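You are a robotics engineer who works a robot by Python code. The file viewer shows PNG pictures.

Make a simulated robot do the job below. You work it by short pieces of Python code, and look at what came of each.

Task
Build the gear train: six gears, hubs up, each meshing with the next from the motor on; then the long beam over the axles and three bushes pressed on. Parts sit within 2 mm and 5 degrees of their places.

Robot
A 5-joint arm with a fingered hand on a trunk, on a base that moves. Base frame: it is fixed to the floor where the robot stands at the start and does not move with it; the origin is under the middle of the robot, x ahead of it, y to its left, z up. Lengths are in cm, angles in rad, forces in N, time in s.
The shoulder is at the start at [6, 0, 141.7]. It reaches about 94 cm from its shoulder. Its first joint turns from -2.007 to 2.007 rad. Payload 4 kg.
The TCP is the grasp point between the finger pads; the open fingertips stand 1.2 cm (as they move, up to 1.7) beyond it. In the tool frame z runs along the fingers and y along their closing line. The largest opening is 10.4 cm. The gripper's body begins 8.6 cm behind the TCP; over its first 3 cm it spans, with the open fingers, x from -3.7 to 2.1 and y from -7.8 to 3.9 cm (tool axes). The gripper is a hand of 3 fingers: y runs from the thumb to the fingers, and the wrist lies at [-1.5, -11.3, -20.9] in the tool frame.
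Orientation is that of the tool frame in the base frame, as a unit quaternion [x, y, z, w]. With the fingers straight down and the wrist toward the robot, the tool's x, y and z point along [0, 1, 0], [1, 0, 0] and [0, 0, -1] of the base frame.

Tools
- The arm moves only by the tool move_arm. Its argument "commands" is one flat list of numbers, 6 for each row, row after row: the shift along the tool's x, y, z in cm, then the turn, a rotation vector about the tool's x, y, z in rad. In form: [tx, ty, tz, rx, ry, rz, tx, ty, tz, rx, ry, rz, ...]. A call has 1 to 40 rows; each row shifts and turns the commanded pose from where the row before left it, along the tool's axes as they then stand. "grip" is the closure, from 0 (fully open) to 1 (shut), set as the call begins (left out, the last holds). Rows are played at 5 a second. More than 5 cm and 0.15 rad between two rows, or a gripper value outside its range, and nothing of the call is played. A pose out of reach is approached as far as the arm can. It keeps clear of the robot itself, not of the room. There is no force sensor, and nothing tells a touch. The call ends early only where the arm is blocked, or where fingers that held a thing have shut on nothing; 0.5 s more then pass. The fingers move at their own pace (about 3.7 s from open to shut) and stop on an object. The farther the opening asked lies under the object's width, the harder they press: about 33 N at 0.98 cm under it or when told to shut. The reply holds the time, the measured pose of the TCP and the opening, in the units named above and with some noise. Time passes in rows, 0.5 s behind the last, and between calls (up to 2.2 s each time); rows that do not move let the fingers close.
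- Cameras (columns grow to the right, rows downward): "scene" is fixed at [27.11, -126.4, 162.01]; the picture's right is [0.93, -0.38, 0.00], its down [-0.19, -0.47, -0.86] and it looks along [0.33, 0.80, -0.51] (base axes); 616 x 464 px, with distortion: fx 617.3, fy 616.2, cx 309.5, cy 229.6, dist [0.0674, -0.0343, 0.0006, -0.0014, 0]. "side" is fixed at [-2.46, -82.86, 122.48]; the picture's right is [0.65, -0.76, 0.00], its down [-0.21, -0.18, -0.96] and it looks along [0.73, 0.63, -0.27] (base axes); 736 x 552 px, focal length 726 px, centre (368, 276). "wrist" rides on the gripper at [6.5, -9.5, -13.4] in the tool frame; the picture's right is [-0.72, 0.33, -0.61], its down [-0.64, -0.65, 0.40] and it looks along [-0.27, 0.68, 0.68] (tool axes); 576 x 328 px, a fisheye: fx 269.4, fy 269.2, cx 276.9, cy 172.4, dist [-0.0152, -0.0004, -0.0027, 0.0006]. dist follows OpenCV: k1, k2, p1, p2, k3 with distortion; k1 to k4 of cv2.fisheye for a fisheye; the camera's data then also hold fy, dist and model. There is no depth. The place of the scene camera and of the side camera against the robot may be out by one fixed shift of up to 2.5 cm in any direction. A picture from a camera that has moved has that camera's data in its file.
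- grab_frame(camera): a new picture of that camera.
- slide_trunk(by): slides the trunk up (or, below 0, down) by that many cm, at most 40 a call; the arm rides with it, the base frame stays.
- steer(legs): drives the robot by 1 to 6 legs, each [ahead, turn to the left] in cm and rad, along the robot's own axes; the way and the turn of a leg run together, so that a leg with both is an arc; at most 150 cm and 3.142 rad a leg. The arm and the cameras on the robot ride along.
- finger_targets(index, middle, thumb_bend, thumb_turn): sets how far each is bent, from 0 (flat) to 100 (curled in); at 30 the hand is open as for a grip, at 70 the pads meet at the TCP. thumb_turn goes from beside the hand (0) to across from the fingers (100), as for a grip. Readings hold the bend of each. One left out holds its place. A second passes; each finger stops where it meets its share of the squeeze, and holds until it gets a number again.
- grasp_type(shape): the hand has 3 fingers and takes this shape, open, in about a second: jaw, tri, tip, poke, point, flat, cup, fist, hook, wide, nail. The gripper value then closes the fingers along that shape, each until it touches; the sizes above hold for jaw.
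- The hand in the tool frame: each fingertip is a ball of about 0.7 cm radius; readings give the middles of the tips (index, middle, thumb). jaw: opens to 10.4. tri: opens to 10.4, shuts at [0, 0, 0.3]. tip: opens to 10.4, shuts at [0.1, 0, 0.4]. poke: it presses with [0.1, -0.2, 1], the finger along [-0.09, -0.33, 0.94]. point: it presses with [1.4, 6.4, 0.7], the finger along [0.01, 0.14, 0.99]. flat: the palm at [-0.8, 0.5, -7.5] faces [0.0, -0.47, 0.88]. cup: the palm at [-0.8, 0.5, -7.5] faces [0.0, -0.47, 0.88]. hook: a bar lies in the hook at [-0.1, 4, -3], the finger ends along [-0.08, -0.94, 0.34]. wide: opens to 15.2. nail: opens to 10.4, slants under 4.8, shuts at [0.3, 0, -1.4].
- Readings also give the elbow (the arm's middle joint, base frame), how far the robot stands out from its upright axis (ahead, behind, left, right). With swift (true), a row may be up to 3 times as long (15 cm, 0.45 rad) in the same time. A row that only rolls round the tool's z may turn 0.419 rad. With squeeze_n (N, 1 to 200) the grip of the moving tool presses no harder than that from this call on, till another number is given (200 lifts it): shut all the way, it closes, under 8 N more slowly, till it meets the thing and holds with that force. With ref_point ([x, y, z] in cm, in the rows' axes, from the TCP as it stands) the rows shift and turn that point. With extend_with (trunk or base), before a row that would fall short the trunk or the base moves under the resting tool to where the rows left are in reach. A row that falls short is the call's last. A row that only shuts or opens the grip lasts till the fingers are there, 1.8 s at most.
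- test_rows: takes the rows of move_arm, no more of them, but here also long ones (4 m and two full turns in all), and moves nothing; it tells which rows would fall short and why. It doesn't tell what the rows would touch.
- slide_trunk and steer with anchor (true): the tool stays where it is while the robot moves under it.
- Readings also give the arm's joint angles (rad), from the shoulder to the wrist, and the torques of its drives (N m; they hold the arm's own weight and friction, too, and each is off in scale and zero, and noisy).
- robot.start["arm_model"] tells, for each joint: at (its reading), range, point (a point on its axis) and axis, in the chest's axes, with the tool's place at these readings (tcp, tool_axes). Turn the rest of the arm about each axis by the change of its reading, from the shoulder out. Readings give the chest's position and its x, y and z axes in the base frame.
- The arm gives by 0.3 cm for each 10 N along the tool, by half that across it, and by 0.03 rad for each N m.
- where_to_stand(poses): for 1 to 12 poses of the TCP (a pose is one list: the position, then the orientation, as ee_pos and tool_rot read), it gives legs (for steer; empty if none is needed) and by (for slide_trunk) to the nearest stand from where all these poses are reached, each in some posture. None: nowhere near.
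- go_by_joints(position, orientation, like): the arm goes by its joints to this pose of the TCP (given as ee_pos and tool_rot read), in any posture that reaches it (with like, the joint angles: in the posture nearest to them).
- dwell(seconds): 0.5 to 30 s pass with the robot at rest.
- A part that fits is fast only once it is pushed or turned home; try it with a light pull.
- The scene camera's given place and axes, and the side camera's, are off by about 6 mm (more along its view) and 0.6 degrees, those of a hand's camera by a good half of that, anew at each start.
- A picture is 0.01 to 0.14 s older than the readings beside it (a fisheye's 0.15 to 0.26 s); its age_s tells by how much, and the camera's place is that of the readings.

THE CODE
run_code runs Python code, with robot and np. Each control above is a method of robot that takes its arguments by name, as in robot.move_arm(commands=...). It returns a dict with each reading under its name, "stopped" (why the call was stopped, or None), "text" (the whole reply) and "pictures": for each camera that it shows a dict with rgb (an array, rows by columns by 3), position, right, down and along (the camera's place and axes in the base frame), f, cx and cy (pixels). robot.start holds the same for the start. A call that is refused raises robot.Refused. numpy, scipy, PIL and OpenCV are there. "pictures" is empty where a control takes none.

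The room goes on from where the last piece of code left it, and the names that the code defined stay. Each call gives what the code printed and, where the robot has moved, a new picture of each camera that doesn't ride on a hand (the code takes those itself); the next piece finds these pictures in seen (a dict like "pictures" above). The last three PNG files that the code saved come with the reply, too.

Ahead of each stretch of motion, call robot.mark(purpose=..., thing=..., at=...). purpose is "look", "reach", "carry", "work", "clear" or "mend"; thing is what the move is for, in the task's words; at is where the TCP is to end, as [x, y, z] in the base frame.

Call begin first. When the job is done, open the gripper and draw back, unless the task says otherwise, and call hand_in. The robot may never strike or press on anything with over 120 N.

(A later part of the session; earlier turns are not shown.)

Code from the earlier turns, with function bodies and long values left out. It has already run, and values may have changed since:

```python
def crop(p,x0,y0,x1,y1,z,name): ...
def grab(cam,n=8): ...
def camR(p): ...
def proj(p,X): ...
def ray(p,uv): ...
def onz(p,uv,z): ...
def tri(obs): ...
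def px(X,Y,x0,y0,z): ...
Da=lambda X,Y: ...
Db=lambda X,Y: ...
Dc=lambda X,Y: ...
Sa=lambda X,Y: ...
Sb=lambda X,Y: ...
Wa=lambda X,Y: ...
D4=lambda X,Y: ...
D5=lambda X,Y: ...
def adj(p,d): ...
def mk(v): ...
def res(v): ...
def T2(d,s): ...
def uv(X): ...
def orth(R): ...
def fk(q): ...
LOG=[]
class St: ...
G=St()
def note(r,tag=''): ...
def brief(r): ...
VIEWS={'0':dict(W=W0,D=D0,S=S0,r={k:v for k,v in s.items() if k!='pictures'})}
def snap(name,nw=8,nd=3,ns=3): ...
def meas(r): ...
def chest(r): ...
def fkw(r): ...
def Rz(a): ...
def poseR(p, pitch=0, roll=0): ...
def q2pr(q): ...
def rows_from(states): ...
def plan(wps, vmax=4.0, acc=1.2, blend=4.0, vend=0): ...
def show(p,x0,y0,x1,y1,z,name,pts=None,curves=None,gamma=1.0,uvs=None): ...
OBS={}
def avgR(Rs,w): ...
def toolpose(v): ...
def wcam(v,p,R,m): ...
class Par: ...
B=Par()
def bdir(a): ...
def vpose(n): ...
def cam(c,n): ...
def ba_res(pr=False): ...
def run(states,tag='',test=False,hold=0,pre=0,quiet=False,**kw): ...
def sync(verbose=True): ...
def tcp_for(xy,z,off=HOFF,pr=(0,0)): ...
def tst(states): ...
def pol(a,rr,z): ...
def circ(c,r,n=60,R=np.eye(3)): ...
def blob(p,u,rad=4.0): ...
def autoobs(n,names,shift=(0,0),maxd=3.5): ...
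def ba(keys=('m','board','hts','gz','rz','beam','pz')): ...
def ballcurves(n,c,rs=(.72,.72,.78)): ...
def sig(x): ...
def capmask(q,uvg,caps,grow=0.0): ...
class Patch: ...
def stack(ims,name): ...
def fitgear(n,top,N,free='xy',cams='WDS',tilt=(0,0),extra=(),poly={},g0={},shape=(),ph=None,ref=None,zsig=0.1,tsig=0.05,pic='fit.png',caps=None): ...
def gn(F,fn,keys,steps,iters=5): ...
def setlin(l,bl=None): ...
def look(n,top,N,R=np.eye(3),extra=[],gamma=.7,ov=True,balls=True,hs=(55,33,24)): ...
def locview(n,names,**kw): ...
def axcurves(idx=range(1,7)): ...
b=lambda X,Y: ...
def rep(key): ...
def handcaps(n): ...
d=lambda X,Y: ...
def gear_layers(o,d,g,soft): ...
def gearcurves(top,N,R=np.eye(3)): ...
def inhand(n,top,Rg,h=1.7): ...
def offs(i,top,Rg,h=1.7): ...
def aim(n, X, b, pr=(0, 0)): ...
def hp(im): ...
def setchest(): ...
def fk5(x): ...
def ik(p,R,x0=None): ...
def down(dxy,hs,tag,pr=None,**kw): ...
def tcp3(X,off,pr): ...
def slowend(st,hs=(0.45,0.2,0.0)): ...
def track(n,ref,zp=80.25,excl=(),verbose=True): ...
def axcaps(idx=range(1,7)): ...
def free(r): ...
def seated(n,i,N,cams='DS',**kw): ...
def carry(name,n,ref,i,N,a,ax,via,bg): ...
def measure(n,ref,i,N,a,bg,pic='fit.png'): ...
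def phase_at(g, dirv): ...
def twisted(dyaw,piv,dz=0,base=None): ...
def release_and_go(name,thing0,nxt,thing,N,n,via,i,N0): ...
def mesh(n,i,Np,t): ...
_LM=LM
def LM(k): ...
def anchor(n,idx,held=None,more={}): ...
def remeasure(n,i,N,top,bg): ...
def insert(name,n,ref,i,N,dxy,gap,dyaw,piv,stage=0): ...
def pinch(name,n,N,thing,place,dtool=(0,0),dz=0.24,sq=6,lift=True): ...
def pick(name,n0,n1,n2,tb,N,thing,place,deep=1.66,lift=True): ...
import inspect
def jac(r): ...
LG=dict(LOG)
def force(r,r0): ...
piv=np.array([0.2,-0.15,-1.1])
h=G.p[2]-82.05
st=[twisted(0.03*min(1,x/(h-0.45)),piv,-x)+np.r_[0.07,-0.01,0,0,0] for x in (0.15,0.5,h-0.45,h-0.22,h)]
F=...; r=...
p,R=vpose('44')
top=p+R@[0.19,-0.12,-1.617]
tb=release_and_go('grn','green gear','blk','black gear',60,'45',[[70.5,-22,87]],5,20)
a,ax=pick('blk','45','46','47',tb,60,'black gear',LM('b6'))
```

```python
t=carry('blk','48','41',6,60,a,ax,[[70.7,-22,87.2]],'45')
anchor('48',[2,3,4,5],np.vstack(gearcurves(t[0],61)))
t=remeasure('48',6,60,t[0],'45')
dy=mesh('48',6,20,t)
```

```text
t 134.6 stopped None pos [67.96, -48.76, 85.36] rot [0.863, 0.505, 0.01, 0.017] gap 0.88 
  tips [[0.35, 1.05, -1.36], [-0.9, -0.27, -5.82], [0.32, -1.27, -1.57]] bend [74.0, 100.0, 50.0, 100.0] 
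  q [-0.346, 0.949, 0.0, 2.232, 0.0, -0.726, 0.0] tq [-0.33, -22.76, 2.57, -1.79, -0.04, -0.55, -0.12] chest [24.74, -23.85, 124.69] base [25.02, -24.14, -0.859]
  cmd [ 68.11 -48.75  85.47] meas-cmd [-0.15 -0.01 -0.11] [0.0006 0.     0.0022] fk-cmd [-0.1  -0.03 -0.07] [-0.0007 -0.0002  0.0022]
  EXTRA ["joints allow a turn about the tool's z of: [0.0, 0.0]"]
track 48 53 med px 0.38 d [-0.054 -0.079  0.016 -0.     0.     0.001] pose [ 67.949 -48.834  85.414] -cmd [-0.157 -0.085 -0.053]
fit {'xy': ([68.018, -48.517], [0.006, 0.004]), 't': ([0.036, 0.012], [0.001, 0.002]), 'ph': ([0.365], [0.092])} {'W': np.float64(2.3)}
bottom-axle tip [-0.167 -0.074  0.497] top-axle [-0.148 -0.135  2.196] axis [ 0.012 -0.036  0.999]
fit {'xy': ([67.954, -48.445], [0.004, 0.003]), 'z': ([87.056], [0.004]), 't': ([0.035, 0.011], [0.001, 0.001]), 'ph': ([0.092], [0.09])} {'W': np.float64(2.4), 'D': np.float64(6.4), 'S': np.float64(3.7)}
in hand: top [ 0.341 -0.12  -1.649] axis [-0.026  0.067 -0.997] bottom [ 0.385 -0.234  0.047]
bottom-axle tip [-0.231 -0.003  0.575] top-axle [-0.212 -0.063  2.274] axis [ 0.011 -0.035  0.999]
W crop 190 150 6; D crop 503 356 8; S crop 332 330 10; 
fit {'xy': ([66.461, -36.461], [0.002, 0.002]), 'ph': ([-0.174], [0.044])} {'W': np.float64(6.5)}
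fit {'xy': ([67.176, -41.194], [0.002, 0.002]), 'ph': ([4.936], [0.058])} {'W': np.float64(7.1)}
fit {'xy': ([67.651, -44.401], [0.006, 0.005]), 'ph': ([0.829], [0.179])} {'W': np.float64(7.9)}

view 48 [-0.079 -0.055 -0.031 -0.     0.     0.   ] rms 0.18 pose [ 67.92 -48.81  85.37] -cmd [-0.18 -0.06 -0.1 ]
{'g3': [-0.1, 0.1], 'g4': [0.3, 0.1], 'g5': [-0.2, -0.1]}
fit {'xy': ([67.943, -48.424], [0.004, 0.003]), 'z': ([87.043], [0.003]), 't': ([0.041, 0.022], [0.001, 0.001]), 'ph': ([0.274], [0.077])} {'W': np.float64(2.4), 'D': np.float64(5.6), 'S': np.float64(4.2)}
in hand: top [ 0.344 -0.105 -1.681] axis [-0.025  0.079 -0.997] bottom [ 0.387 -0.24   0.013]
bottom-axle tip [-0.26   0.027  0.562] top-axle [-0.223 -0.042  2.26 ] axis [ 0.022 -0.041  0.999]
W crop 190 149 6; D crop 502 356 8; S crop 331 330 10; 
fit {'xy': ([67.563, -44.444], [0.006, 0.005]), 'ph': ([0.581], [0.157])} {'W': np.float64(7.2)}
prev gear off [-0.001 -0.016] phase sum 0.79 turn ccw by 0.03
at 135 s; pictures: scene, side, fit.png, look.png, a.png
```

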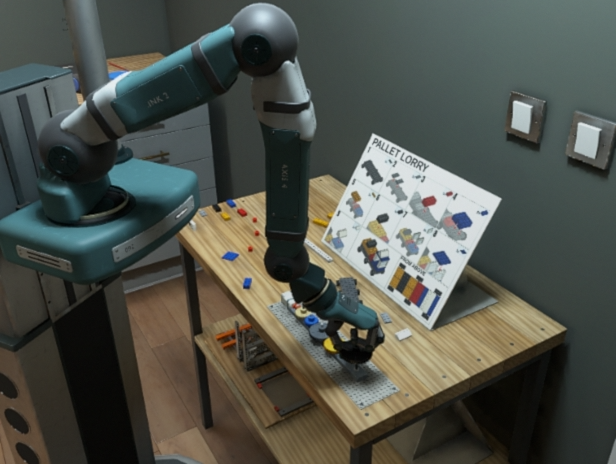

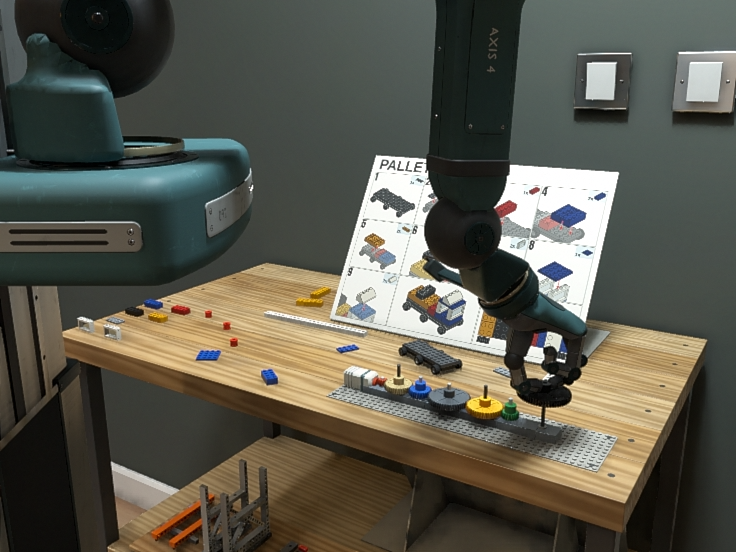

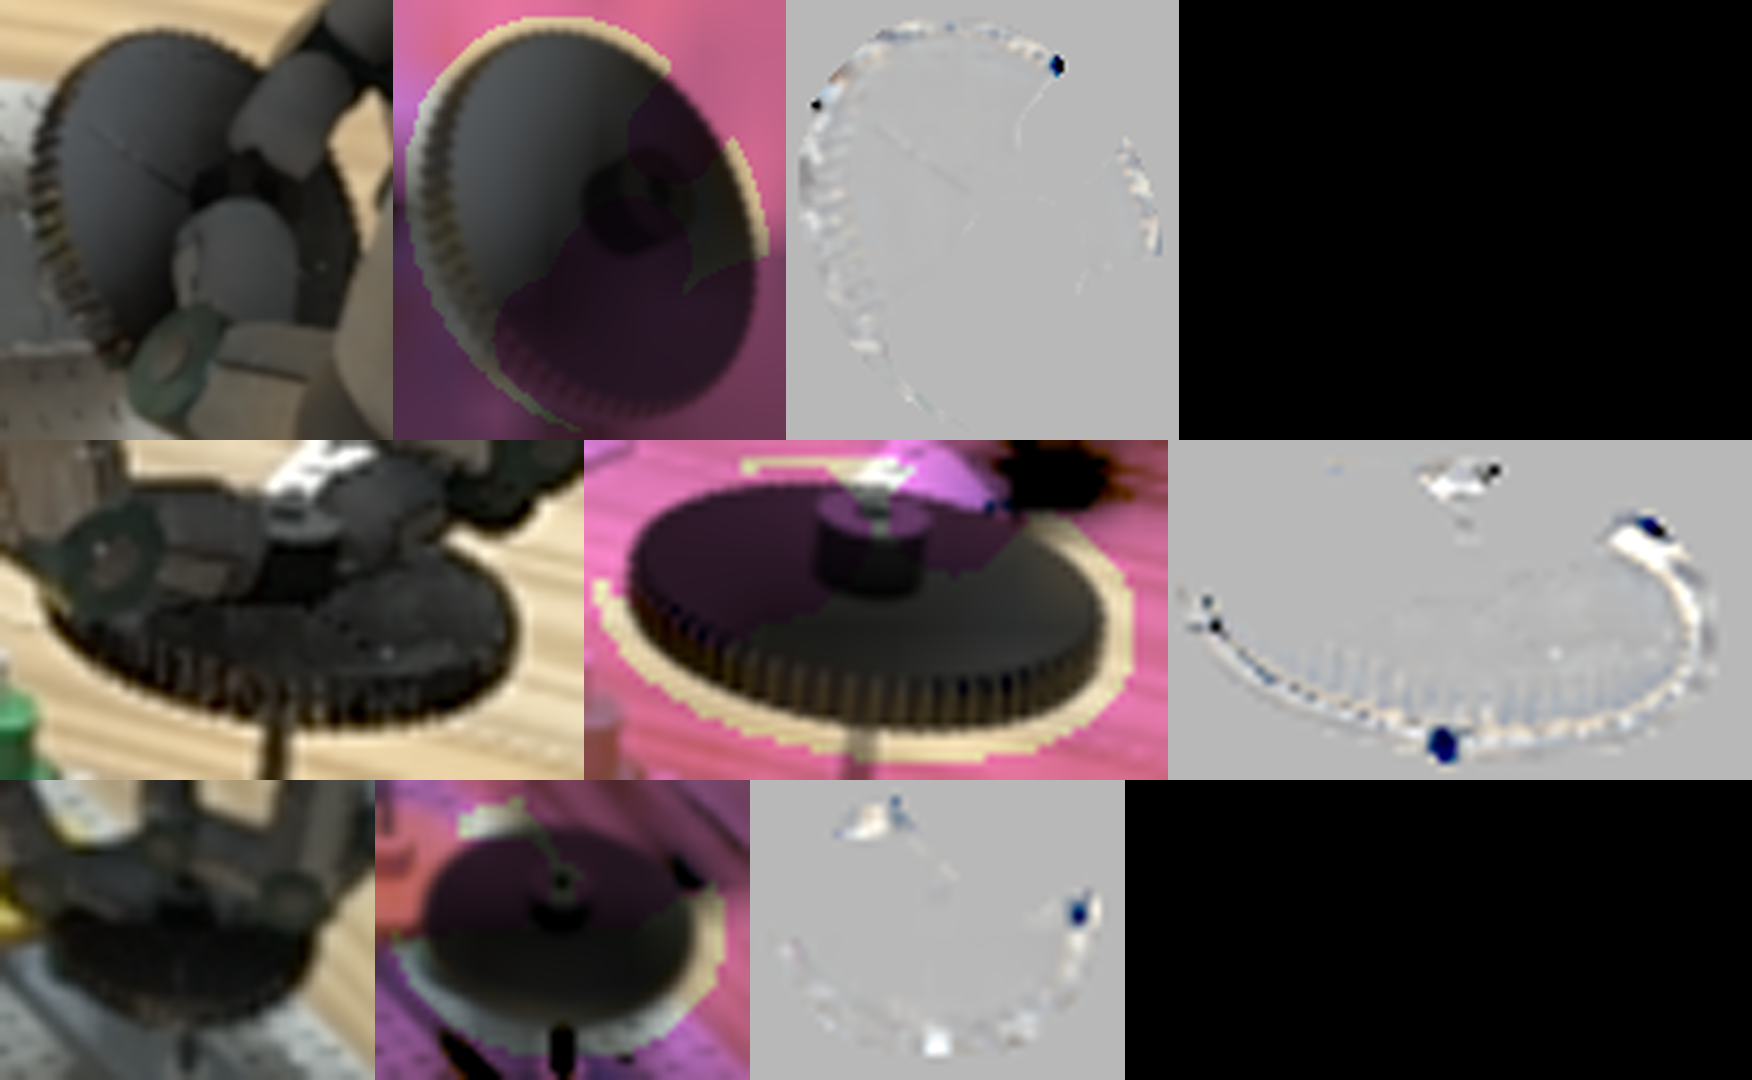

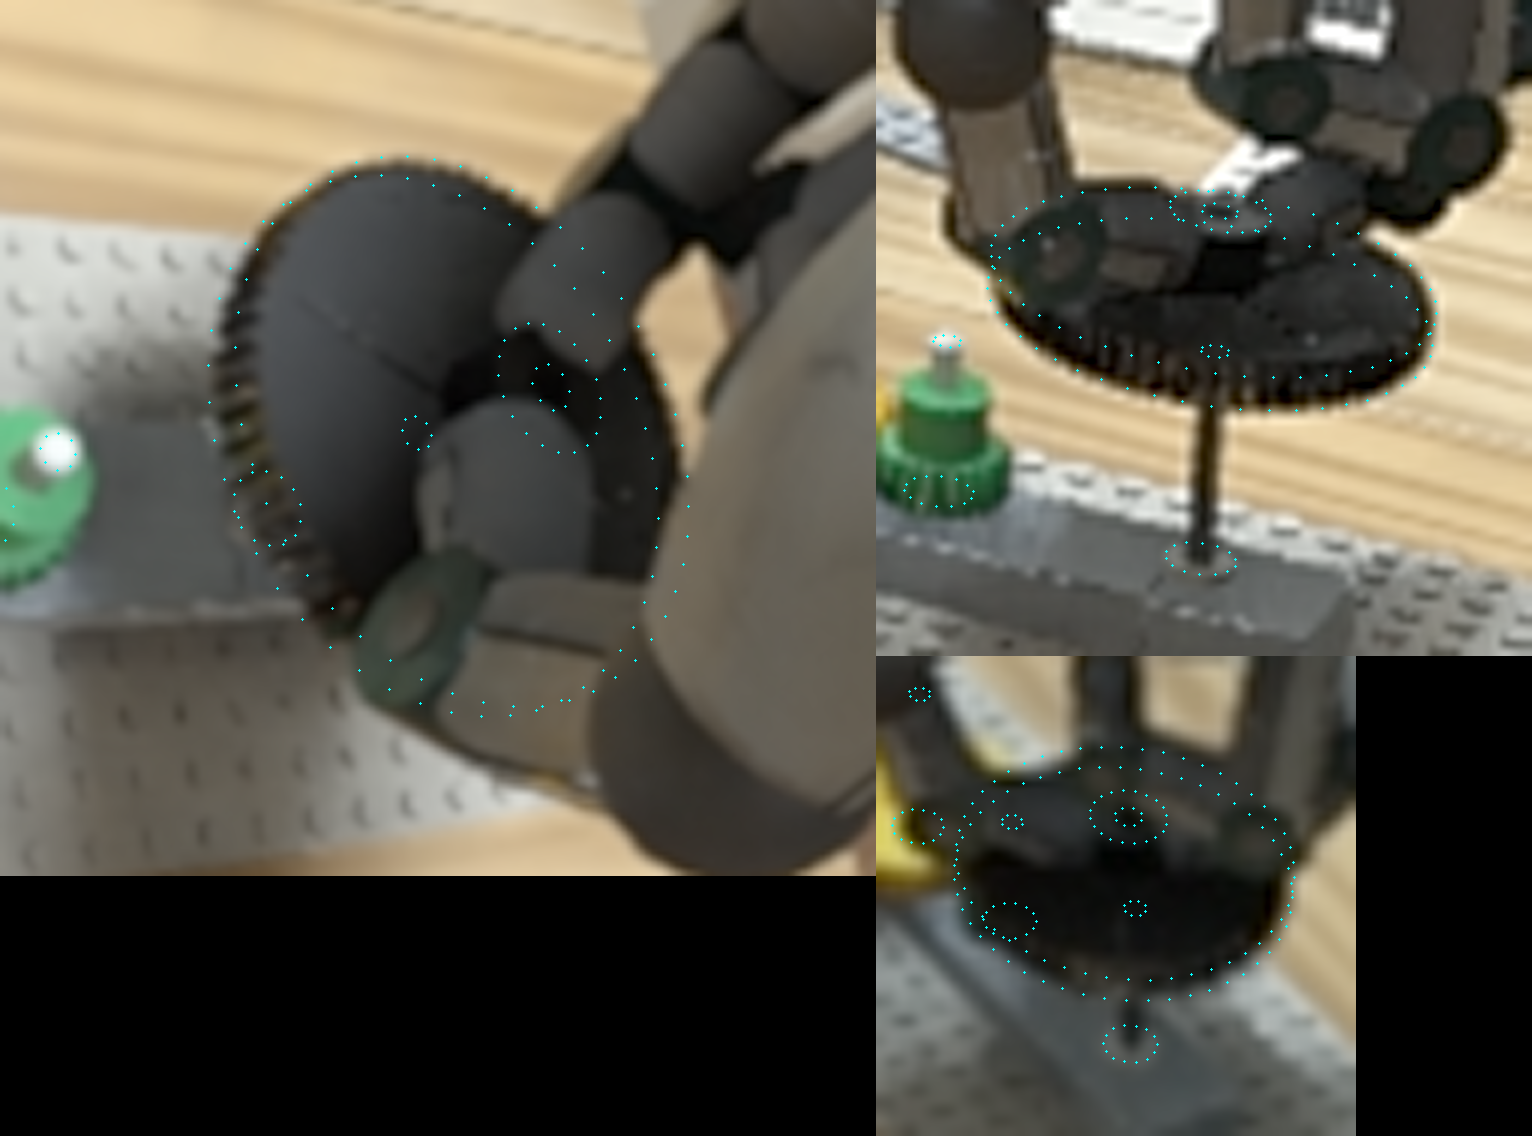

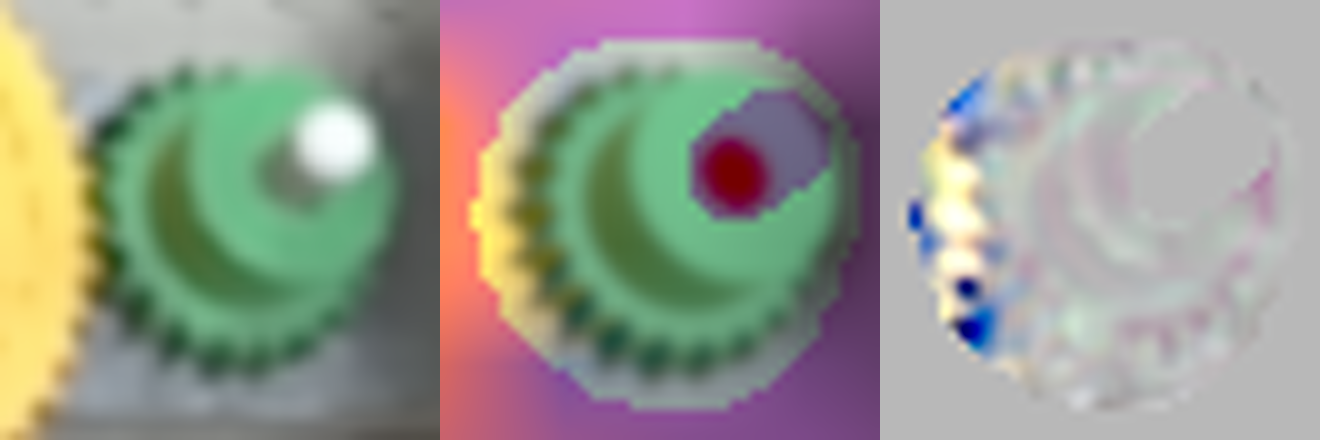

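```python
bb=np.array([0.385,-0.225,0.035])
w=aim('48',LM('t6')+[-0.02,0,0.25],bb,(0.07,-0.038)); print(w,w[:3]-G.p)
s0=np.r_[G.p,G.pr]
r=run([s0+(w-s0)*f for f in (0.3,0.75,1)],'blk_align',hold=3); snap('49',nw=12)
p,R=vpose('49'); top=p+R@[0.342,-0.11,-1.66]
anchor('49',[3,4,5],np.vstack(gearcurves(top,61)))
p,R=vpose('49'); top=p+R@[0.342,-0.11,-1.66]
t=remeasure('49',6,60,top,'45'); dy=mesh('49',6,20,t)
```

```text
[ 68.34799894 -48.76434581  85.19232708   0.07        -0.038     ] [ 0.24166029 -0.01524954 -0.27412299]
t 135.9 stopped None pos [68.46, -48.71, 85.13] rot [0.854, 0.519, 0.008, 0.034] gap 0.88 
  tips [[0.35, 1.05, -1.36], [-0.9, -0.27, -5.82], [0.32, -1.27, -1.57]] bend [74.0, 100.0, 50.0, 100.0] 
  q [-0.353, 0.963, 0.0, 2.232, 0.0, -0.766, -0.035] tq [-0.27, -22.85, 2.47, -1.92, -0.04, -0.57, -0.11] chest [24.73, -23.85, 124.69] base [25.02, -24.14, -0.859]
  cmd [ 68.35 -48.76  85.19] meas-cmd [ 0.11  0.05 -0.06] [0.0033 0.003  0.0039] fk-cmd [-0.07  0.05  0.05] [0.0032 0.0018 0.0029]
  EXTRA ["joints allow a turn about the tool's z of: [0.0, 0.0]"]
fit {'xy': ([66.484, -36.491], [0.002, 0.002]), 'ph': ([-0.135], [0.04])} {'W': np.float64(6.1)}
fit {'xy': ([67.197, -41.233], [0.002, 0.002]), 'ph': ([4.914], [0.055])} {'W': np.float64(7.0)}
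fit {'xy': ([67.668, -44.444], [0.007, 0.006]), 'ph': ([0.687], [0.18])} {'W': np.float64(8.0)}

view 49 [-0.091 -0.023 -0.049 -0.     0.     0.   ] rms 0.19 pose [ 68.25 -48.75  85.17] -cmd [-0.09  0.02 -0.02]
{'g3': [-0.1, 0.2], 'g4': [0.3, 0.1], 'g5': [-0.3, -0.2]}
fit {'xy': ([68.232, -48.309], [0.004, 0.003]), 'z': ([86.851], [0.003]), 't': ([0.013, 0.009], [0.001, 0.001]), 'ph': ([2.624], [0.078])} {'W': np.float64(2.1), 'D': np.float64(6.2), 'S': np.float64(3.9)}
in hand: top [ 0.342 -0.111 -1.698] axis [-0.03   0.08  -0.996] bottom [ 0.393 -0.247 -0.004]
bottom-axle tip [0.05  0.095 0.369] top-axle [0.066 0.073 2.069] axis [ 0.009 -0.013  1.   ]
W crop 189 150 6; D crop 503 357 8; S crop 333 330 10; 
fit {'xy': ([67.56, -44.449], [0.006, 0.006]), 'ph': ([0.396], [0.155])} {'W': np.float64(7.1)}
prev gear off [-0.004 -0.022] phase sum 0.44 turn ccw by -0.006
at 136 s; pictures: scene, side, look.png, a.png
```

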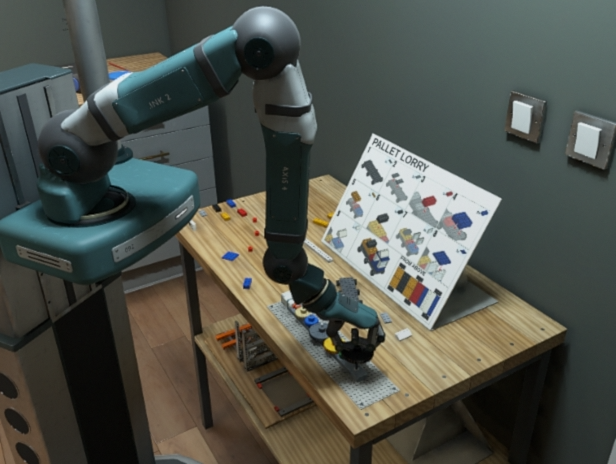

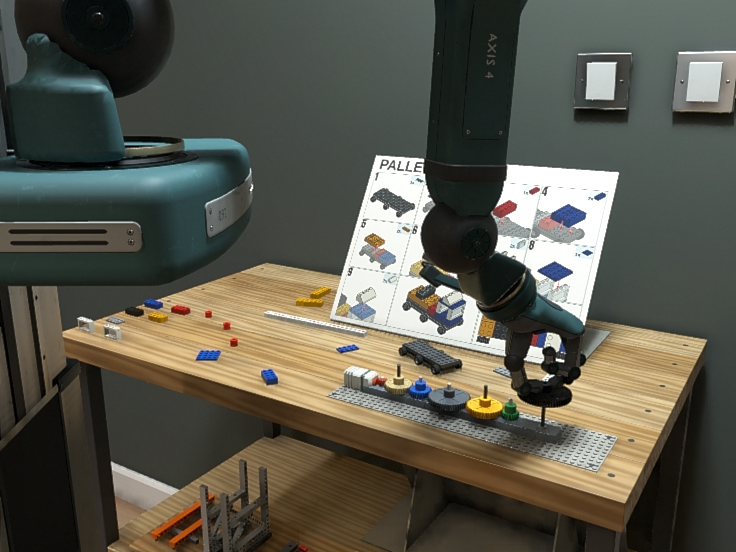

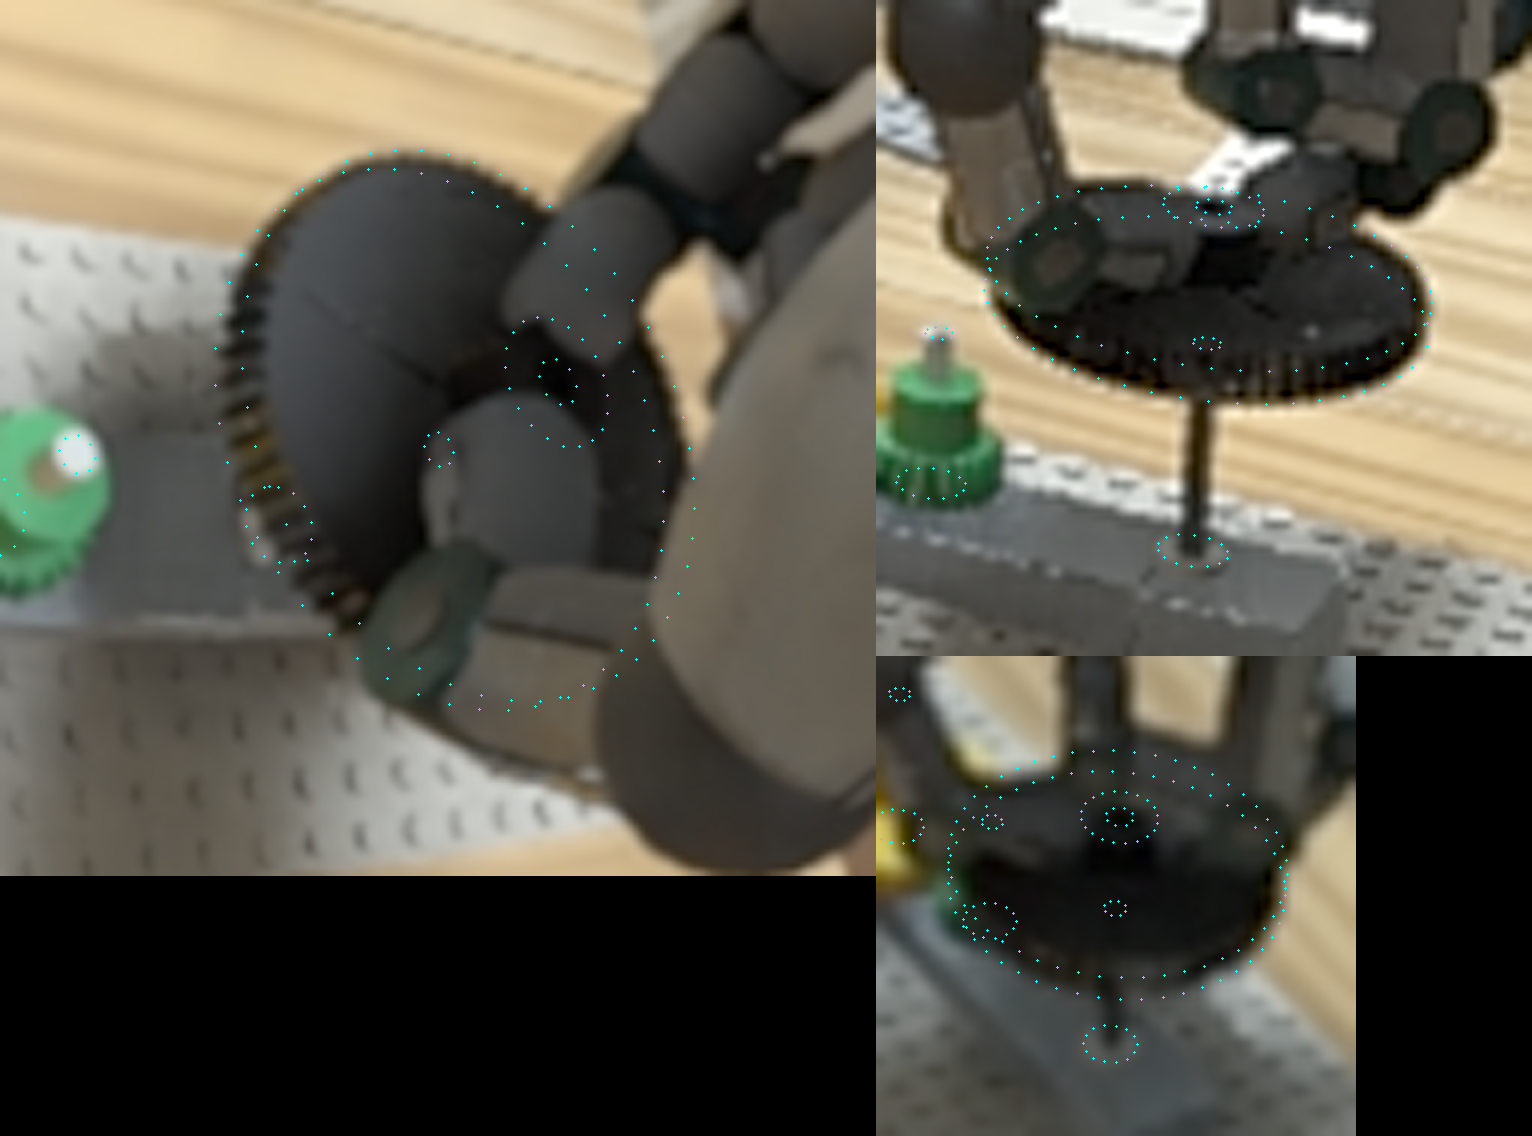

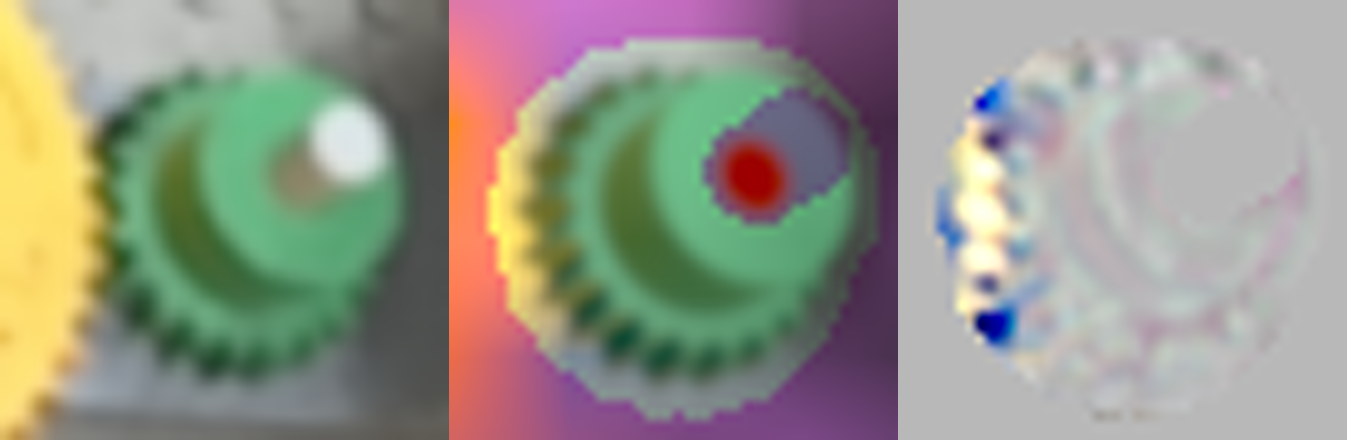

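```python
LG=dict(LOG); R0_=LG['blk_align']
def free(r):
    F=force(r,R0_); return F[2]<2.5 and np.linalg.norm(F)<5 and (meas(r)[0][2]+fkw(r)[0][2])/2-G.p[2]<0.14
insert('blk','50','49',6,60,(-0.03,-0.06),0.38,0.0,[0.35,-0.15,-1.1])
p,R=vpose('50'); top=p+R@[0.342,-0.11,-1.66]
t=remeasure('50',6,60,top,'45')
```

```text
t 137.2 stopped None pos [68.19, -48.77, 84.36] rot [0.854, 0.519, 0.008, 0.034] gap 0.87 
  tips [[0.35, 1.05, -1.36], [-0.9, -0.27, -5.82], [0.32, -1.27, -1.57]] bend [74.0, 100.0, 50.0, 100.0] 
  q [-0.351, 0.988, 0.0, 2.22, 0.0, -0.778, -0.035] tq [-0.32, -22.65, 2.47, -1.72, -0.08, -0.51, -0.13] chest [24.73, -23.85, 124.69] base [25.02, -24.14, -0.859]
  cmd [ 68.32 -48.82  84.46] meas-cmd [-0.13  0.05 -0.1 ] [0.0032 0.0031 0.0024] fk-cmd [-0.15  0.07 -0.  ] [0.0042 0.0018 0.0034]
  EXTRA ["joints allow a turn about the tool's z of: [0.0, 0.0]"]
F [ 0.3 -0.1  0.1] radial 0.3 res [-0.4  0.1  0.   0.1 -2.  -0.2 -0.7]
t 138.8 stopped None pos [68.19, -48.85, 81.98] rot [0.854, 0.519, 0.008, 0.034] gap 0.87 
  tips [[0.35, 1.05, -1.36], [-0.9, -0.27, -5.82], [0.32, -1.27, -1.57]] bend [74.0, 100.0, 50.0, 100.0] 
  q [-0.351, 1.065, 0.0, 2.175, 0.0, -0.81, -0.035] tq [-0.34, -22.98, 2.5, -1.53, -0.01, -0.6, -0.1] chest [24.73, -23.85, 124.69] base [25.02, -24.13, -0.859]
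  cmd [ 68.32 -48.82  82.05] meas-cmd [-0.13 -0.03 -0.07] [0.0032 0.0031 0.0024] fk-cmd [-0.18  0.09 -0.  ] [0.0043 0.0018 0.0034]
  EXTRA ["joints allow a turn about the tool's z of: [0.0, 0.0]"]
F [ 0.9 -0.6 -1.8] radial 1.1 res [ 0.   0.4  0.2  0.1  1.5 -0.1  0. ]
t 139.8 stopped None pos [68.16, -48.81, 81.6] rot [0.854, 0.519, 0.008, 0.034] gap 0.89 
  tips [[0.35, 1.05, -1.36], [-0.9, -0.27, -5.82], [0.32, -1.27, -1.57]] bend [74.0, 100.0, 50.0, 100.0] 
  q [-0.351, 1.079, 0.0, 2.164, 0.0, -0.813, -0.035] tq [-0.31, -24.14, 2.54, -1.38, -0.05, -0.54, -0.08] chest [24.74, -23.85, 124.69] base [25.02, -24.13, -0.859]
  cmd [ 68.32 -48.82  81.65] meas-cmd [-0.16  0.01 -0.05] [0.0032 0.0031 0.0024] fk-cmd [-0.11  0.05 -0.05] [0.0043 0.0018 0.0034]
  EXTRA ["joints allow a turn about the tool's z of: [0.0, 0.0]"]
track 50 78 med px 0.32 d [ 0.003  0.028 -0.005 -0.    -0.     0.001] pose [ 68.181 -48.778  81.636] -cmd [-0.137  0.046 -0.014]
W crop 199 145 6; D crop 502 378 8; S crop 332 341 10; 
fit {'xy': ([68.255, -48.432], [0.009, 0.008]), 'z': ([83.23], [0.008]), 't': ([0.021, 0.022], [0.003, 0.003]), 'ph': ([0.925], [0.138])} {'W': np.float64(5.8), 'D': np.float64(5.5), 'S': np.float64(3.9)}
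in hand: top [ 0.306  0.012 -1.604] axis [-0.031  0.095 -0.995] bottom [ 0.358 -0.15   0.088]
bottom-axle tip [ 0.051 -0.015 -3.252] top-axle [ 0.089 -0.05  -1.552] axis [ 0.022 -0.021  1.   ]
W crop 190 149 6; D crop 502 386 8; S crop 332 345 10;
at 140 s; pictures: scene, side, look.png
```

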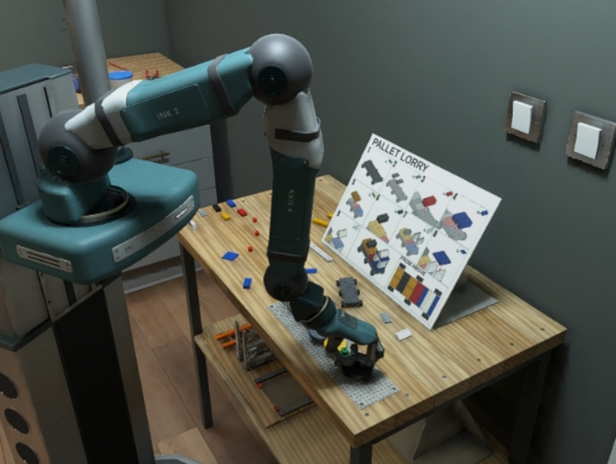

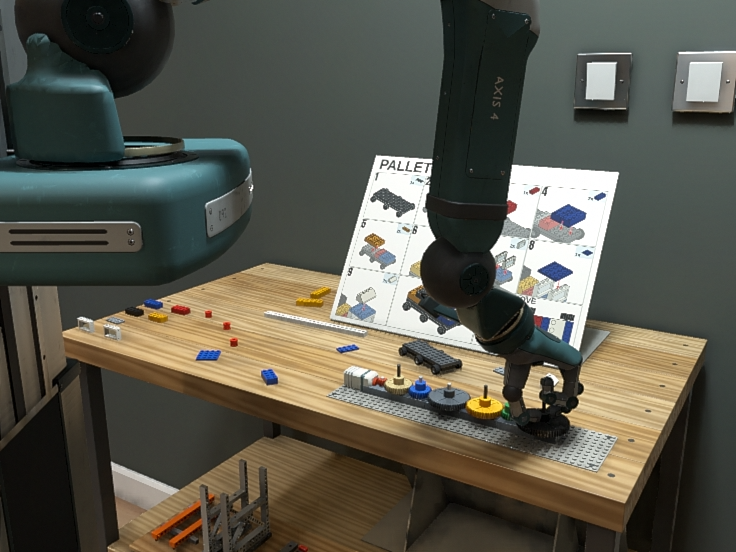

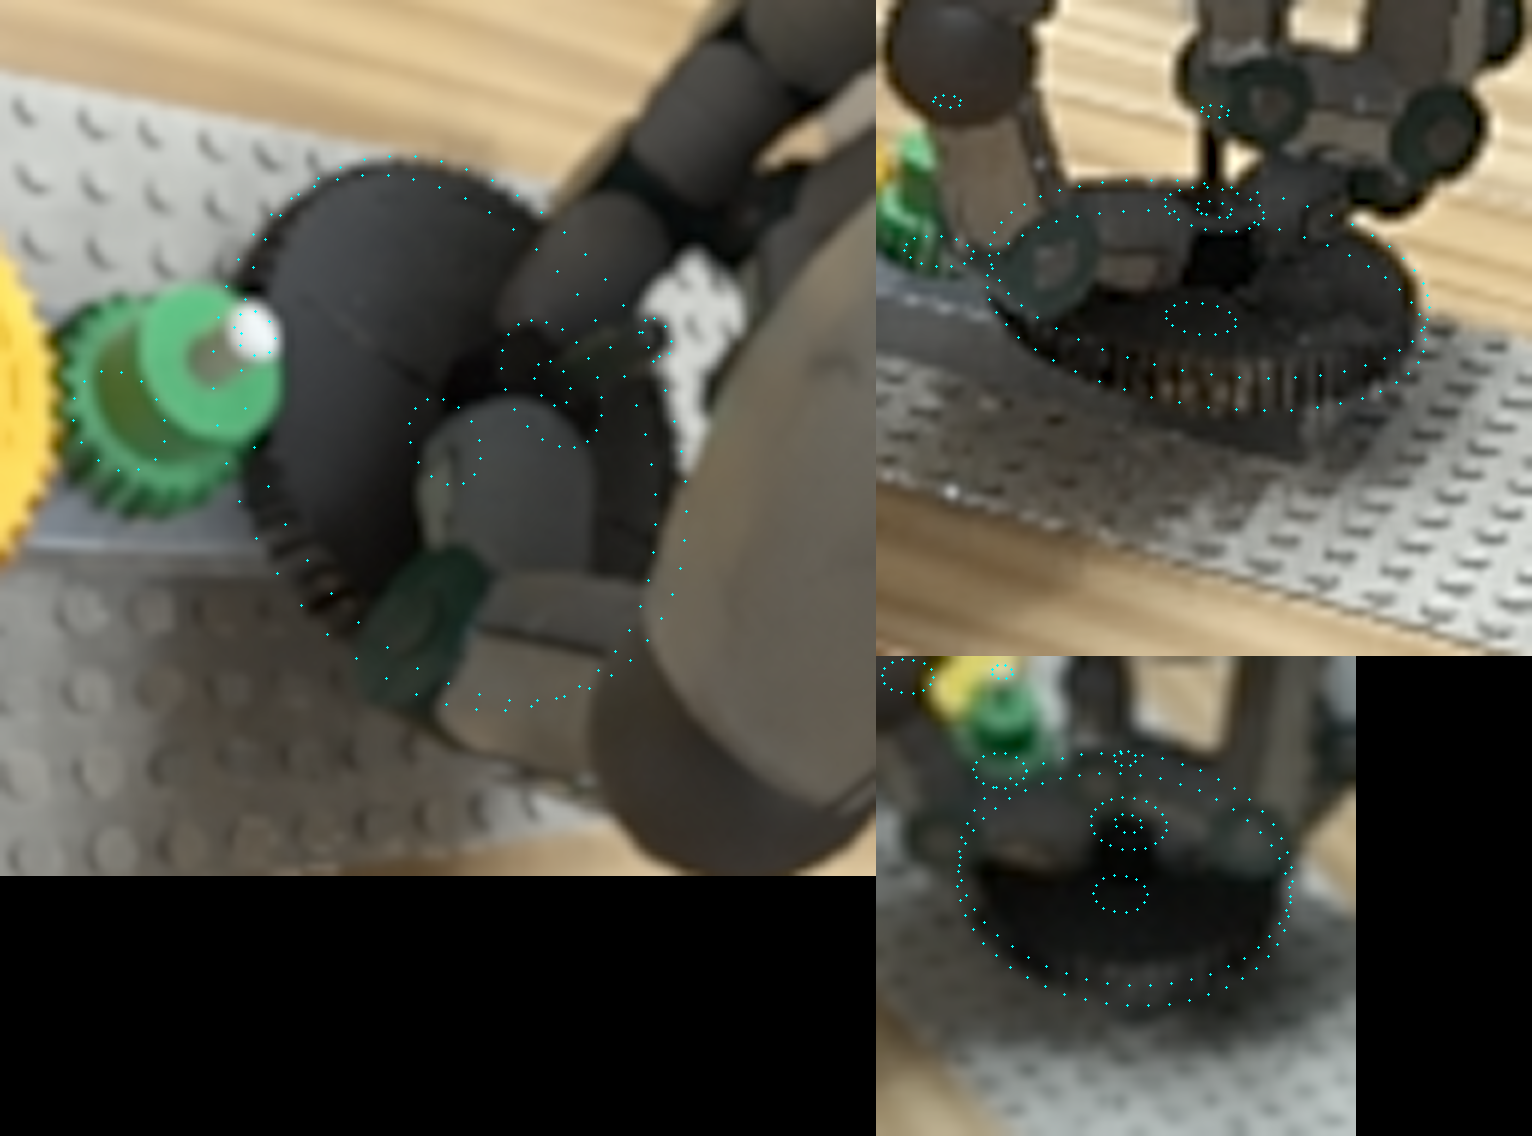

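```python
G.placed=6
print([ (k,len([n for n in v if n.startswith('h')])) for k,v in OBS.items() if any(n.startswith('h') for n in v)])
H=np.array([LM('h%d'%i) for i in range(25)]); print(H[[0,12,24]], uv(H[12]))
for n in VIEWS:
    try:
        w=cam('W',n); u=proj(w,H); ok=(u[:,0]>0)&(u[:,0]<576)&(u[:,1]>0)&(u[:,1]<328)
        print(n,vpose(n)[0].round(1),ok.sum(),np.linalg.norm(np.diff(u,axis=0),axis=1)[ok[1:]].max().round(1) if ok[1:].any() else 0,u[[0,24]].round(0).tolist())
    except Exception as e: print(n,'err',e)
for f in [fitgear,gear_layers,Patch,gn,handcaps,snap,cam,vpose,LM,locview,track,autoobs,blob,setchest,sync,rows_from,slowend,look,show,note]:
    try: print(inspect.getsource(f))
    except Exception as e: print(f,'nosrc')
```

```text
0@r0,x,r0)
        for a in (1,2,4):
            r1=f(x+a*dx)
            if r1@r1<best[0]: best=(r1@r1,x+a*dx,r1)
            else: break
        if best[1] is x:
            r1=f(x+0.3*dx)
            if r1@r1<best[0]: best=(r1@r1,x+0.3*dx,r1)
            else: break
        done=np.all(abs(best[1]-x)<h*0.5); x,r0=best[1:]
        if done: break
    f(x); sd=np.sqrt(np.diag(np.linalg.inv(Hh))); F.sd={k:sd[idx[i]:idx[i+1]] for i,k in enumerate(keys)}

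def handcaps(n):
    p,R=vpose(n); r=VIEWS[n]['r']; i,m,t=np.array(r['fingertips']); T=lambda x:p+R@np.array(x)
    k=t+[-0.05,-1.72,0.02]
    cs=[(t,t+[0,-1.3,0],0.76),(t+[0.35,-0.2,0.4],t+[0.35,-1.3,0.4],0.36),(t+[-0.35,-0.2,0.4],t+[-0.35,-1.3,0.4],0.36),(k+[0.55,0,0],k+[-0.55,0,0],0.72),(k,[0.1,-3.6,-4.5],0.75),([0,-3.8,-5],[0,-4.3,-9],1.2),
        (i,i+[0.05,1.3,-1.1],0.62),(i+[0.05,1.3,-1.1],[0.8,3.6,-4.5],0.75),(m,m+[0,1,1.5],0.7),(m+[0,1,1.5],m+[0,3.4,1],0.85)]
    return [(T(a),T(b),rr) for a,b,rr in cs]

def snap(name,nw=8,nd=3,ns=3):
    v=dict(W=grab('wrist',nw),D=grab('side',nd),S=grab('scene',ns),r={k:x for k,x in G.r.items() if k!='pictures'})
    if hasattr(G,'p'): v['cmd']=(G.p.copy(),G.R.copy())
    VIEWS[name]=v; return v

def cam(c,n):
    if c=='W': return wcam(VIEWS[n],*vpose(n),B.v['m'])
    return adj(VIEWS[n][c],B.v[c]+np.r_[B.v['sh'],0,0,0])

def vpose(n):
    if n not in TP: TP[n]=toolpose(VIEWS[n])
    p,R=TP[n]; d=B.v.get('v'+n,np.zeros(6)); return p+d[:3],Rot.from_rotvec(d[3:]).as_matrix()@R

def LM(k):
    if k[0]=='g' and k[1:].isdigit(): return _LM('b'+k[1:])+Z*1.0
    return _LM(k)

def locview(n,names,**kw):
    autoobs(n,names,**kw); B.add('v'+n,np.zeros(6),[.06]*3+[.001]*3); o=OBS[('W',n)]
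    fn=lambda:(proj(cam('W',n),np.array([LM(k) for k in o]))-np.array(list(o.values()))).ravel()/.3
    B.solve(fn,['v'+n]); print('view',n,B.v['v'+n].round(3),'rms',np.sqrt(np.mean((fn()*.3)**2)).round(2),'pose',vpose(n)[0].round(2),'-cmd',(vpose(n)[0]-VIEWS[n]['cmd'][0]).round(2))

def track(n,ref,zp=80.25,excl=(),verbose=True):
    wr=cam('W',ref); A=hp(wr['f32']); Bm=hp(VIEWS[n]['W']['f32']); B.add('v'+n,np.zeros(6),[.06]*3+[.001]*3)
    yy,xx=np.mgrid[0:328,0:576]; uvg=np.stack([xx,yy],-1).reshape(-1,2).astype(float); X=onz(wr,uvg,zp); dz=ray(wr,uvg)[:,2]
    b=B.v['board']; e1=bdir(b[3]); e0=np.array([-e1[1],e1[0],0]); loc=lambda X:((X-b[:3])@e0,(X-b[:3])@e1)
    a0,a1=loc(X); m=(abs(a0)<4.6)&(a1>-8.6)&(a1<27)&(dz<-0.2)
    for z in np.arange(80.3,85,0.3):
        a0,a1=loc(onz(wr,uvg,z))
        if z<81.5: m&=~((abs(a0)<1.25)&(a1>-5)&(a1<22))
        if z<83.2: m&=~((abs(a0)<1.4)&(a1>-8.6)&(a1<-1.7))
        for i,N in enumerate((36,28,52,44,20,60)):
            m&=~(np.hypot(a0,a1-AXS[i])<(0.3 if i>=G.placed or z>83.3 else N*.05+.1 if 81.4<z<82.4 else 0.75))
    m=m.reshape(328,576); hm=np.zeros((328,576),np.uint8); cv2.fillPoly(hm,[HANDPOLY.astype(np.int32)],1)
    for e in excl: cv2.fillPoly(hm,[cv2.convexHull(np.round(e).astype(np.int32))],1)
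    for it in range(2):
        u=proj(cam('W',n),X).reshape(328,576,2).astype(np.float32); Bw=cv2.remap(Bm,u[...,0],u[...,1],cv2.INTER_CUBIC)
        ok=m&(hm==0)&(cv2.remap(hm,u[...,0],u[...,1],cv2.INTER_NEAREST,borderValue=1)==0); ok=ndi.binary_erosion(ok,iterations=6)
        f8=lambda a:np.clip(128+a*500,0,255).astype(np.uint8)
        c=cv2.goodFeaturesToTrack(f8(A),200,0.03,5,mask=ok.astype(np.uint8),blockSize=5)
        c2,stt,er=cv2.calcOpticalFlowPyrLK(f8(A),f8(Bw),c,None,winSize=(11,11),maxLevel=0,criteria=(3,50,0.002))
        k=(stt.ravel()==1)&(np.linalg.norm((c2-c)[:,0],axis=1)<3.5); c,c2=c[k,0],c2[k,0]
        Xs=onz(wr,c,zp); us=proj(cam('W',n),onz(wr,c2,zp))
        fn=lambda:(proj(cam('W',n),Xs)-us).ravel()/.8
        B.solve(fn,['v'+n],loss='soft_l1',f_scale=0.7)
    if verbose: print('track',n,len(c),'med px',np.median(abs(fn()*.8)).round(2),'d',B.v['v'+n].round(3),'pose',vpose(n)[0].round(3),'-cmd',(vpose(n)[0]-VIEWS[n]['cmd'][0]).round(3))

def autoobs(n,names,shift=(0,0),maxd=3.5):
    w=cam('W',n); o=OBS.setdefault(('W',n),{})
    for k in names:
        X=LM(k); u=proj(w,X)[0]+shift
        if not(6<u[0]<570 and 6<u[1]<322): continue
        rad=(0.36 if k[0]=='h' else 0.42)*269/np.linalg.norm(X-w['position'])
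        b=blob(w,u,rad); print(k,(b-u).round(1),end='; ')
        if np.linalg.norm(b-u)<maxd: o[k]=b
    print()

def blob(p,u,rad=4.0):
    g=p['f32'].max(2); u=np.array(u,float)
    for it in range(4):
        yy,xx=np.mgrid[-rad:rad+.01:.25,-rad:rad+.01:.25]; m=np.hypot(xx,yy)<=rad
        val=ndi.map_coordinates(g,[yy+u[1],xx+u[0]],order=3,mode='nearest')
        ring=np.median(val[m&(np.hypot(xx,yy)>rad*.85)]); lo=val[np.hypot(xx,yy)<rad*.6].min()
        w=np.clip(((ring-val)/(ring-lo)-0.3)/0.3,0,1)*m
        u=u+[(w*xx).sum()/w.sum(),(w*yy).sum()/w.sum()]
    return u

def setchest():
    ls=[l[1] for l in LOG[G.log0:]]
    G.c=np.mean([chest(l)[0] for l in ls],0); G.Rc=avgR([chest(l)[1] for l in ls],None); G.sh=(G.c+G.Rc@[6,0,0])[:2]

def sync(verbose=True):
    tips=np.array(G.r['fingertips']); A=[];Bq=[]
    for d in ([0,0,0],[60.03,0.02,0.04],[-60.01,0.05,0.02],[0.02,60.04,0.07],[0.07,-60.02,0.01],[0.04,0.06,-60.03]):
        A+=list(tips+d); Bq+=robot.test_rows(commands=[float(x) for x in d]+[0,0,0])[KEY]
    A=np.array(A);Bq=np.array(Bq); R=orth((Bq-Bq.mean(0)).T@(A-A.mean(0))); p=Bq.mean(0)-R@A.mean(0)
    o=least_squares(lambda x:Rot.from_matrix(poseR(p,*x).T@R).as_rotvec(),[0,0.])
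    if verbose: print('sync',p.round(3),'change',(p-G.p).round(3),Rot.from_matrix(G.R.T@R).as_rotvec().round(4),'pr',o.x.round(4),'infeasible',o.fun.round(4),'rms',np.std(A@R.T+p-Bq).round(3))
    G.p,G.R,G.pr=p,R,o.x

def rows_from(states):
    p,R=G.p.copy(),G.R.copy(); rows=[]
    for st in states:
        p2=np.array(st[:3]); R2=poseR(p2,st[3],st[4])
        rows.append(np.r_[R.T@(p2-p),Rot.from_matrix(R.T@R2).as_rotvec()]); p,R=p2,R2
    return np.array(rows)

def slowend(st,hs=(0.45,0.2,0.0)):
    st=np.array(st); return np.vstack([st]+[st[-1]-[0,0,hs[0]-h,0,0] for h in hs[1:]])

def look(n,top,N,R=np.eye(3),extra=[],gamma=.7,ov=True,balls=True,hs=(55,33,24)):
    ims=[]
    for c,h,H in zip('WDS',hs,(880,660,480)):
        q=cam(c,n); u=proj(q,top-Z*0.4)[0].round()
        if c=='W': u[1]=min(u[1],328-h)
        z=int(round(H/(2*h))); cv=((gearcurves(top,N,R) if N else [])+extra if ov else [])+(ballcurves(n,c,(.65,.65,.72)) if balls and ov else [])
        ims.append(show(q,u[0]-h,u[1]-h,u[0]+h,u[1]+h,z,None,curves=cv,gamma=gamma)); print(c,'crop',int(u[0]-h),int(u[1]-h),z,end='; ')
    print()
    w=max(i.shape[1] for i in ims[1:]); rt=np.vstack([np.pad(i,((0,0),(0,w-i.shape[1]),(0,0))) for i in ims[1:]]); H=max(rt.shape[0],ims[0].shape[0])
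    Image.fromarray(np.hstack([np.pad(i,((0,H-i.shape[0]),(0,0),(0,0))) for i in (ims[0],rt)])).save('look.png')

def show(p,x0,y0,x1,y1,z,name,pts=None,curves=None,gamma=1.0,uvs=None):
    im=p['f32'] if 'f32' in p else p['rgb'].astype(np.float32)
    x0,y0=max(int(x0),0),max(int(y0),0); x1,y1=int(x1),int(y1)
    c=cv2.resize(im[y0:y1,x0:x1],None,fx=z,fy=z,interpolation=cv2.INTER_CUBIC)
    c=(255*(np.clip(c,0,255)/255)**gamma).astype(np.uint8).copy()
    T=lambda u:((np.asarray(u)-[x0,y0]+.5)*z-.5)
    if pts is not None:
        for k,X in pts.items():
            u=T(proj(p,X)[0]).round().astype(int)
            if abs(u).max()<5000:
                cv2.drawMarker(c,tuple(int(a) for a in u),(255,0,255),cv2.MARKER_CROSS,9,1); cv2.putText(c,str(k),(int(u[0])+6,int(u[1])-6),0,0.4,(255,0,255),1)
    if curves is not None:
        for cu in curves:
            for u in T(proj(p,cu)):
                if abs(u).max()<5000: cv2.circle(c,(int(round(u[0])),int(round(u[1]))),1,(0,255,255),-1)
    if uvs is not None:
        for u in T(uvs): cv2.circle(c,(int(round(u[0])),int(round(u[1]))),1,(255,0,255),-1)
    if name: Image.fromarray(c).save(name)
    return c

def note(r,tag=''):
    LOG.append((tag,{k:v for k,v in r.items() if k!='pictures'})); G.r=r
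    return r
at 140 s; pictures: none, as the robot has not moved
```

```python
print([ (k,len([n for n in v if n.startswith('h')])) for k,v in OBS.items() if any(n.startswith('h') for n in v)])
H=np.array([LM('h%d'%i) for i in range(25)]); print(H[[0,12,24]], uv(H[12]))
for n in VIEWS:
    try:
        w=cam('W',n); u=proj(w,H); ok=(u[:,0]>0)&(u[:,0]<576)&(u[:,1]>0)&(u[:,1]<328)
        if ok.sum(): print(n,vpose(n)[0].round(0),ok.sum(),np.linalg.norm(np.diff(u,axis=0),axis=1)[ok[1:]].max().round(1) if ok[1:].any() else 0,u[[0,24]].round(0).tolist())
    except Exception as e: print(n,'err',e)
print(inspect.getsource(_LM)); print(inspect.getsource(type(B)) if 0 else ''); print(B.v['beam'])
```

```text
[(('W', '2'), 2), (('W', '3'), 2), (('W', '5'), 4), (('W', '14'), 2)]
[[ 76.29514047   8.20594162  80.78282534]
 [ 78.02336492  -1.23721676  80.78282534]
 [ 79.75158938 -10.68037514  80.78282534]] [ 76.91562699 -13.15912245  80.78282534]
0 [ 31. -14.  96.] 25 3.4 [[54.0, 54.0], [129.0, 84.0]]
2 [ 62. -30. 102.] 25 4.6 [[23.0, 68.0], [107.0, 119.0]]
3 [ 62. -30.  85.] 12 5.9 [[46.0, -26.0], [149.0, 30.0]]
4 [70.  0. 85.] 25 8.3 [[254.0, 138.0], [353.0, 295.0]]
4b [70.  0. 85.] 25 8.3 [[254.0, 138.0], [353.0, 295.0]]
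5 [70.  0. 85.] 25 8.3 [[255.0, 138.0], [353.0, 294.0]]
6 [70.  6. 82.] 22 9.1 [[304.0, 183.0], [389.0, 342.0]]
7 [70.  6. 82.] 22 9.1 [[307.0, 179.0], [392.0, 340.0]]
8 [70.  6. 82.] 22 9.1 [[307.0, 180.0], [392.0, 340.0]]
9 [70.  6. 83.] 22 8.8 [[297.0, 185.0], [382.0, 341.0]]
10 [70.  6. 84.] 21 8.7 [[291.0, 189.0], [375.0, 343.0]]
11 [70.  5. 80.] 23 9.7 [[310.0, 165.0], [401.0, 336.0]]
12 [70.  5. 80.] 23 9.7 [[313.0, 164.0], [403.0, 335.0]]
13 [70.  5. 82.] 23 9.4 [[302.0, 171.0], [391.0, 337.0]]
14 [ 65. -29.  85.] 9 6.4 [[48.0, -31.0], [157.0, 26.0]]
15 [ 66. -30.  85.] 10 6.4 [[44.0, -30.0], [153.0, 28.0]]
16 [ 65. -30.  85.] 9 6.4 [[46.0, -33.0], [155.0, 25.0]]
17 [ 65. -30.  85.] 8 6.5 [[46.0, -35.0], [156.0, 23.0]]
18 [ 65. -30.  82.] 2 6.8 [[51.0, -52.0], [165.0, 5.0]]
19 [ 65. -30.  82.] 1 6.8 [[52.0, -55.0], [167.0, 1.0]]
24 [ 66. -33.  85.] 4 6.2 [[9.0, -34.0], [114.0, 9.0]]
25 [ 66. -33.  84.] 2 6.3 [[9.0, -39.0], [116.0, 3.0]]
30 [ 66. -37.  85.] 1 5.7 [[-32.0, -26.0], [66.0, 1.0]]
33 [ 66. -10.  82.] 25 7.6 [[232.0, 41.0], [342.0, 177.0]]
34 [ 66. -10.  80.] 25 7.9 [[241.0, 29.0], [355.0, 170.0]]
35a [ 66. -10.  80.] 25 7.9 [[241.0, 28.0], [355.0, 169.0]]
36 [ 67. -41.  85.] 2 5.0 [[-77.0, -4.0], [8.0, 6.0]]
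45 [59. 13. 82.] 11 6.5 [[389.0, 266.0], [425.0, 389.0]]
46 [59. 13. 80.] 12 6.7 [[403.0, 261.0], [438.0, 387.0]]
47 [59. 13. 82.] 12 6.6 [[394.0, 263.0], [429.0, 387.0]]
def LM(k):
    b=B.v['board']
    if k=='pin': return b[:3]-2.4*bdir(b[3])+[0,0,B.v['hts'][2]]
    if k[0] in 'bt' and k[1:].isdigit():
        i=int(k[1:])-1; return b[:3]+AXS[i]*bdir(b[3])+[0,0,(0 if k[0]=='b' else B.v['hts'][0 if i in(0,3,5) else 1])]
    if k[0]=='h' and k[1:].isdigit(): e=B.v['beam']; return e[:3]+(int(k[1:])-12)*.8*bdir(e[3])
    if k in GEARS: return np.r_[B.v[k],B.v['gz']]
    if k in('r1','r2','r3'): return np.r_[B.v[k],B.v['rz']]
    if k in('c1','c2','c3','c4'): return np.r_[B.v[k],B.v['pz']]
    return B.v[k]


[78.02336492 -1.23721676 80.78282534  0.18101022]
at 140 s; pictures: none, as the robot has not moved
```

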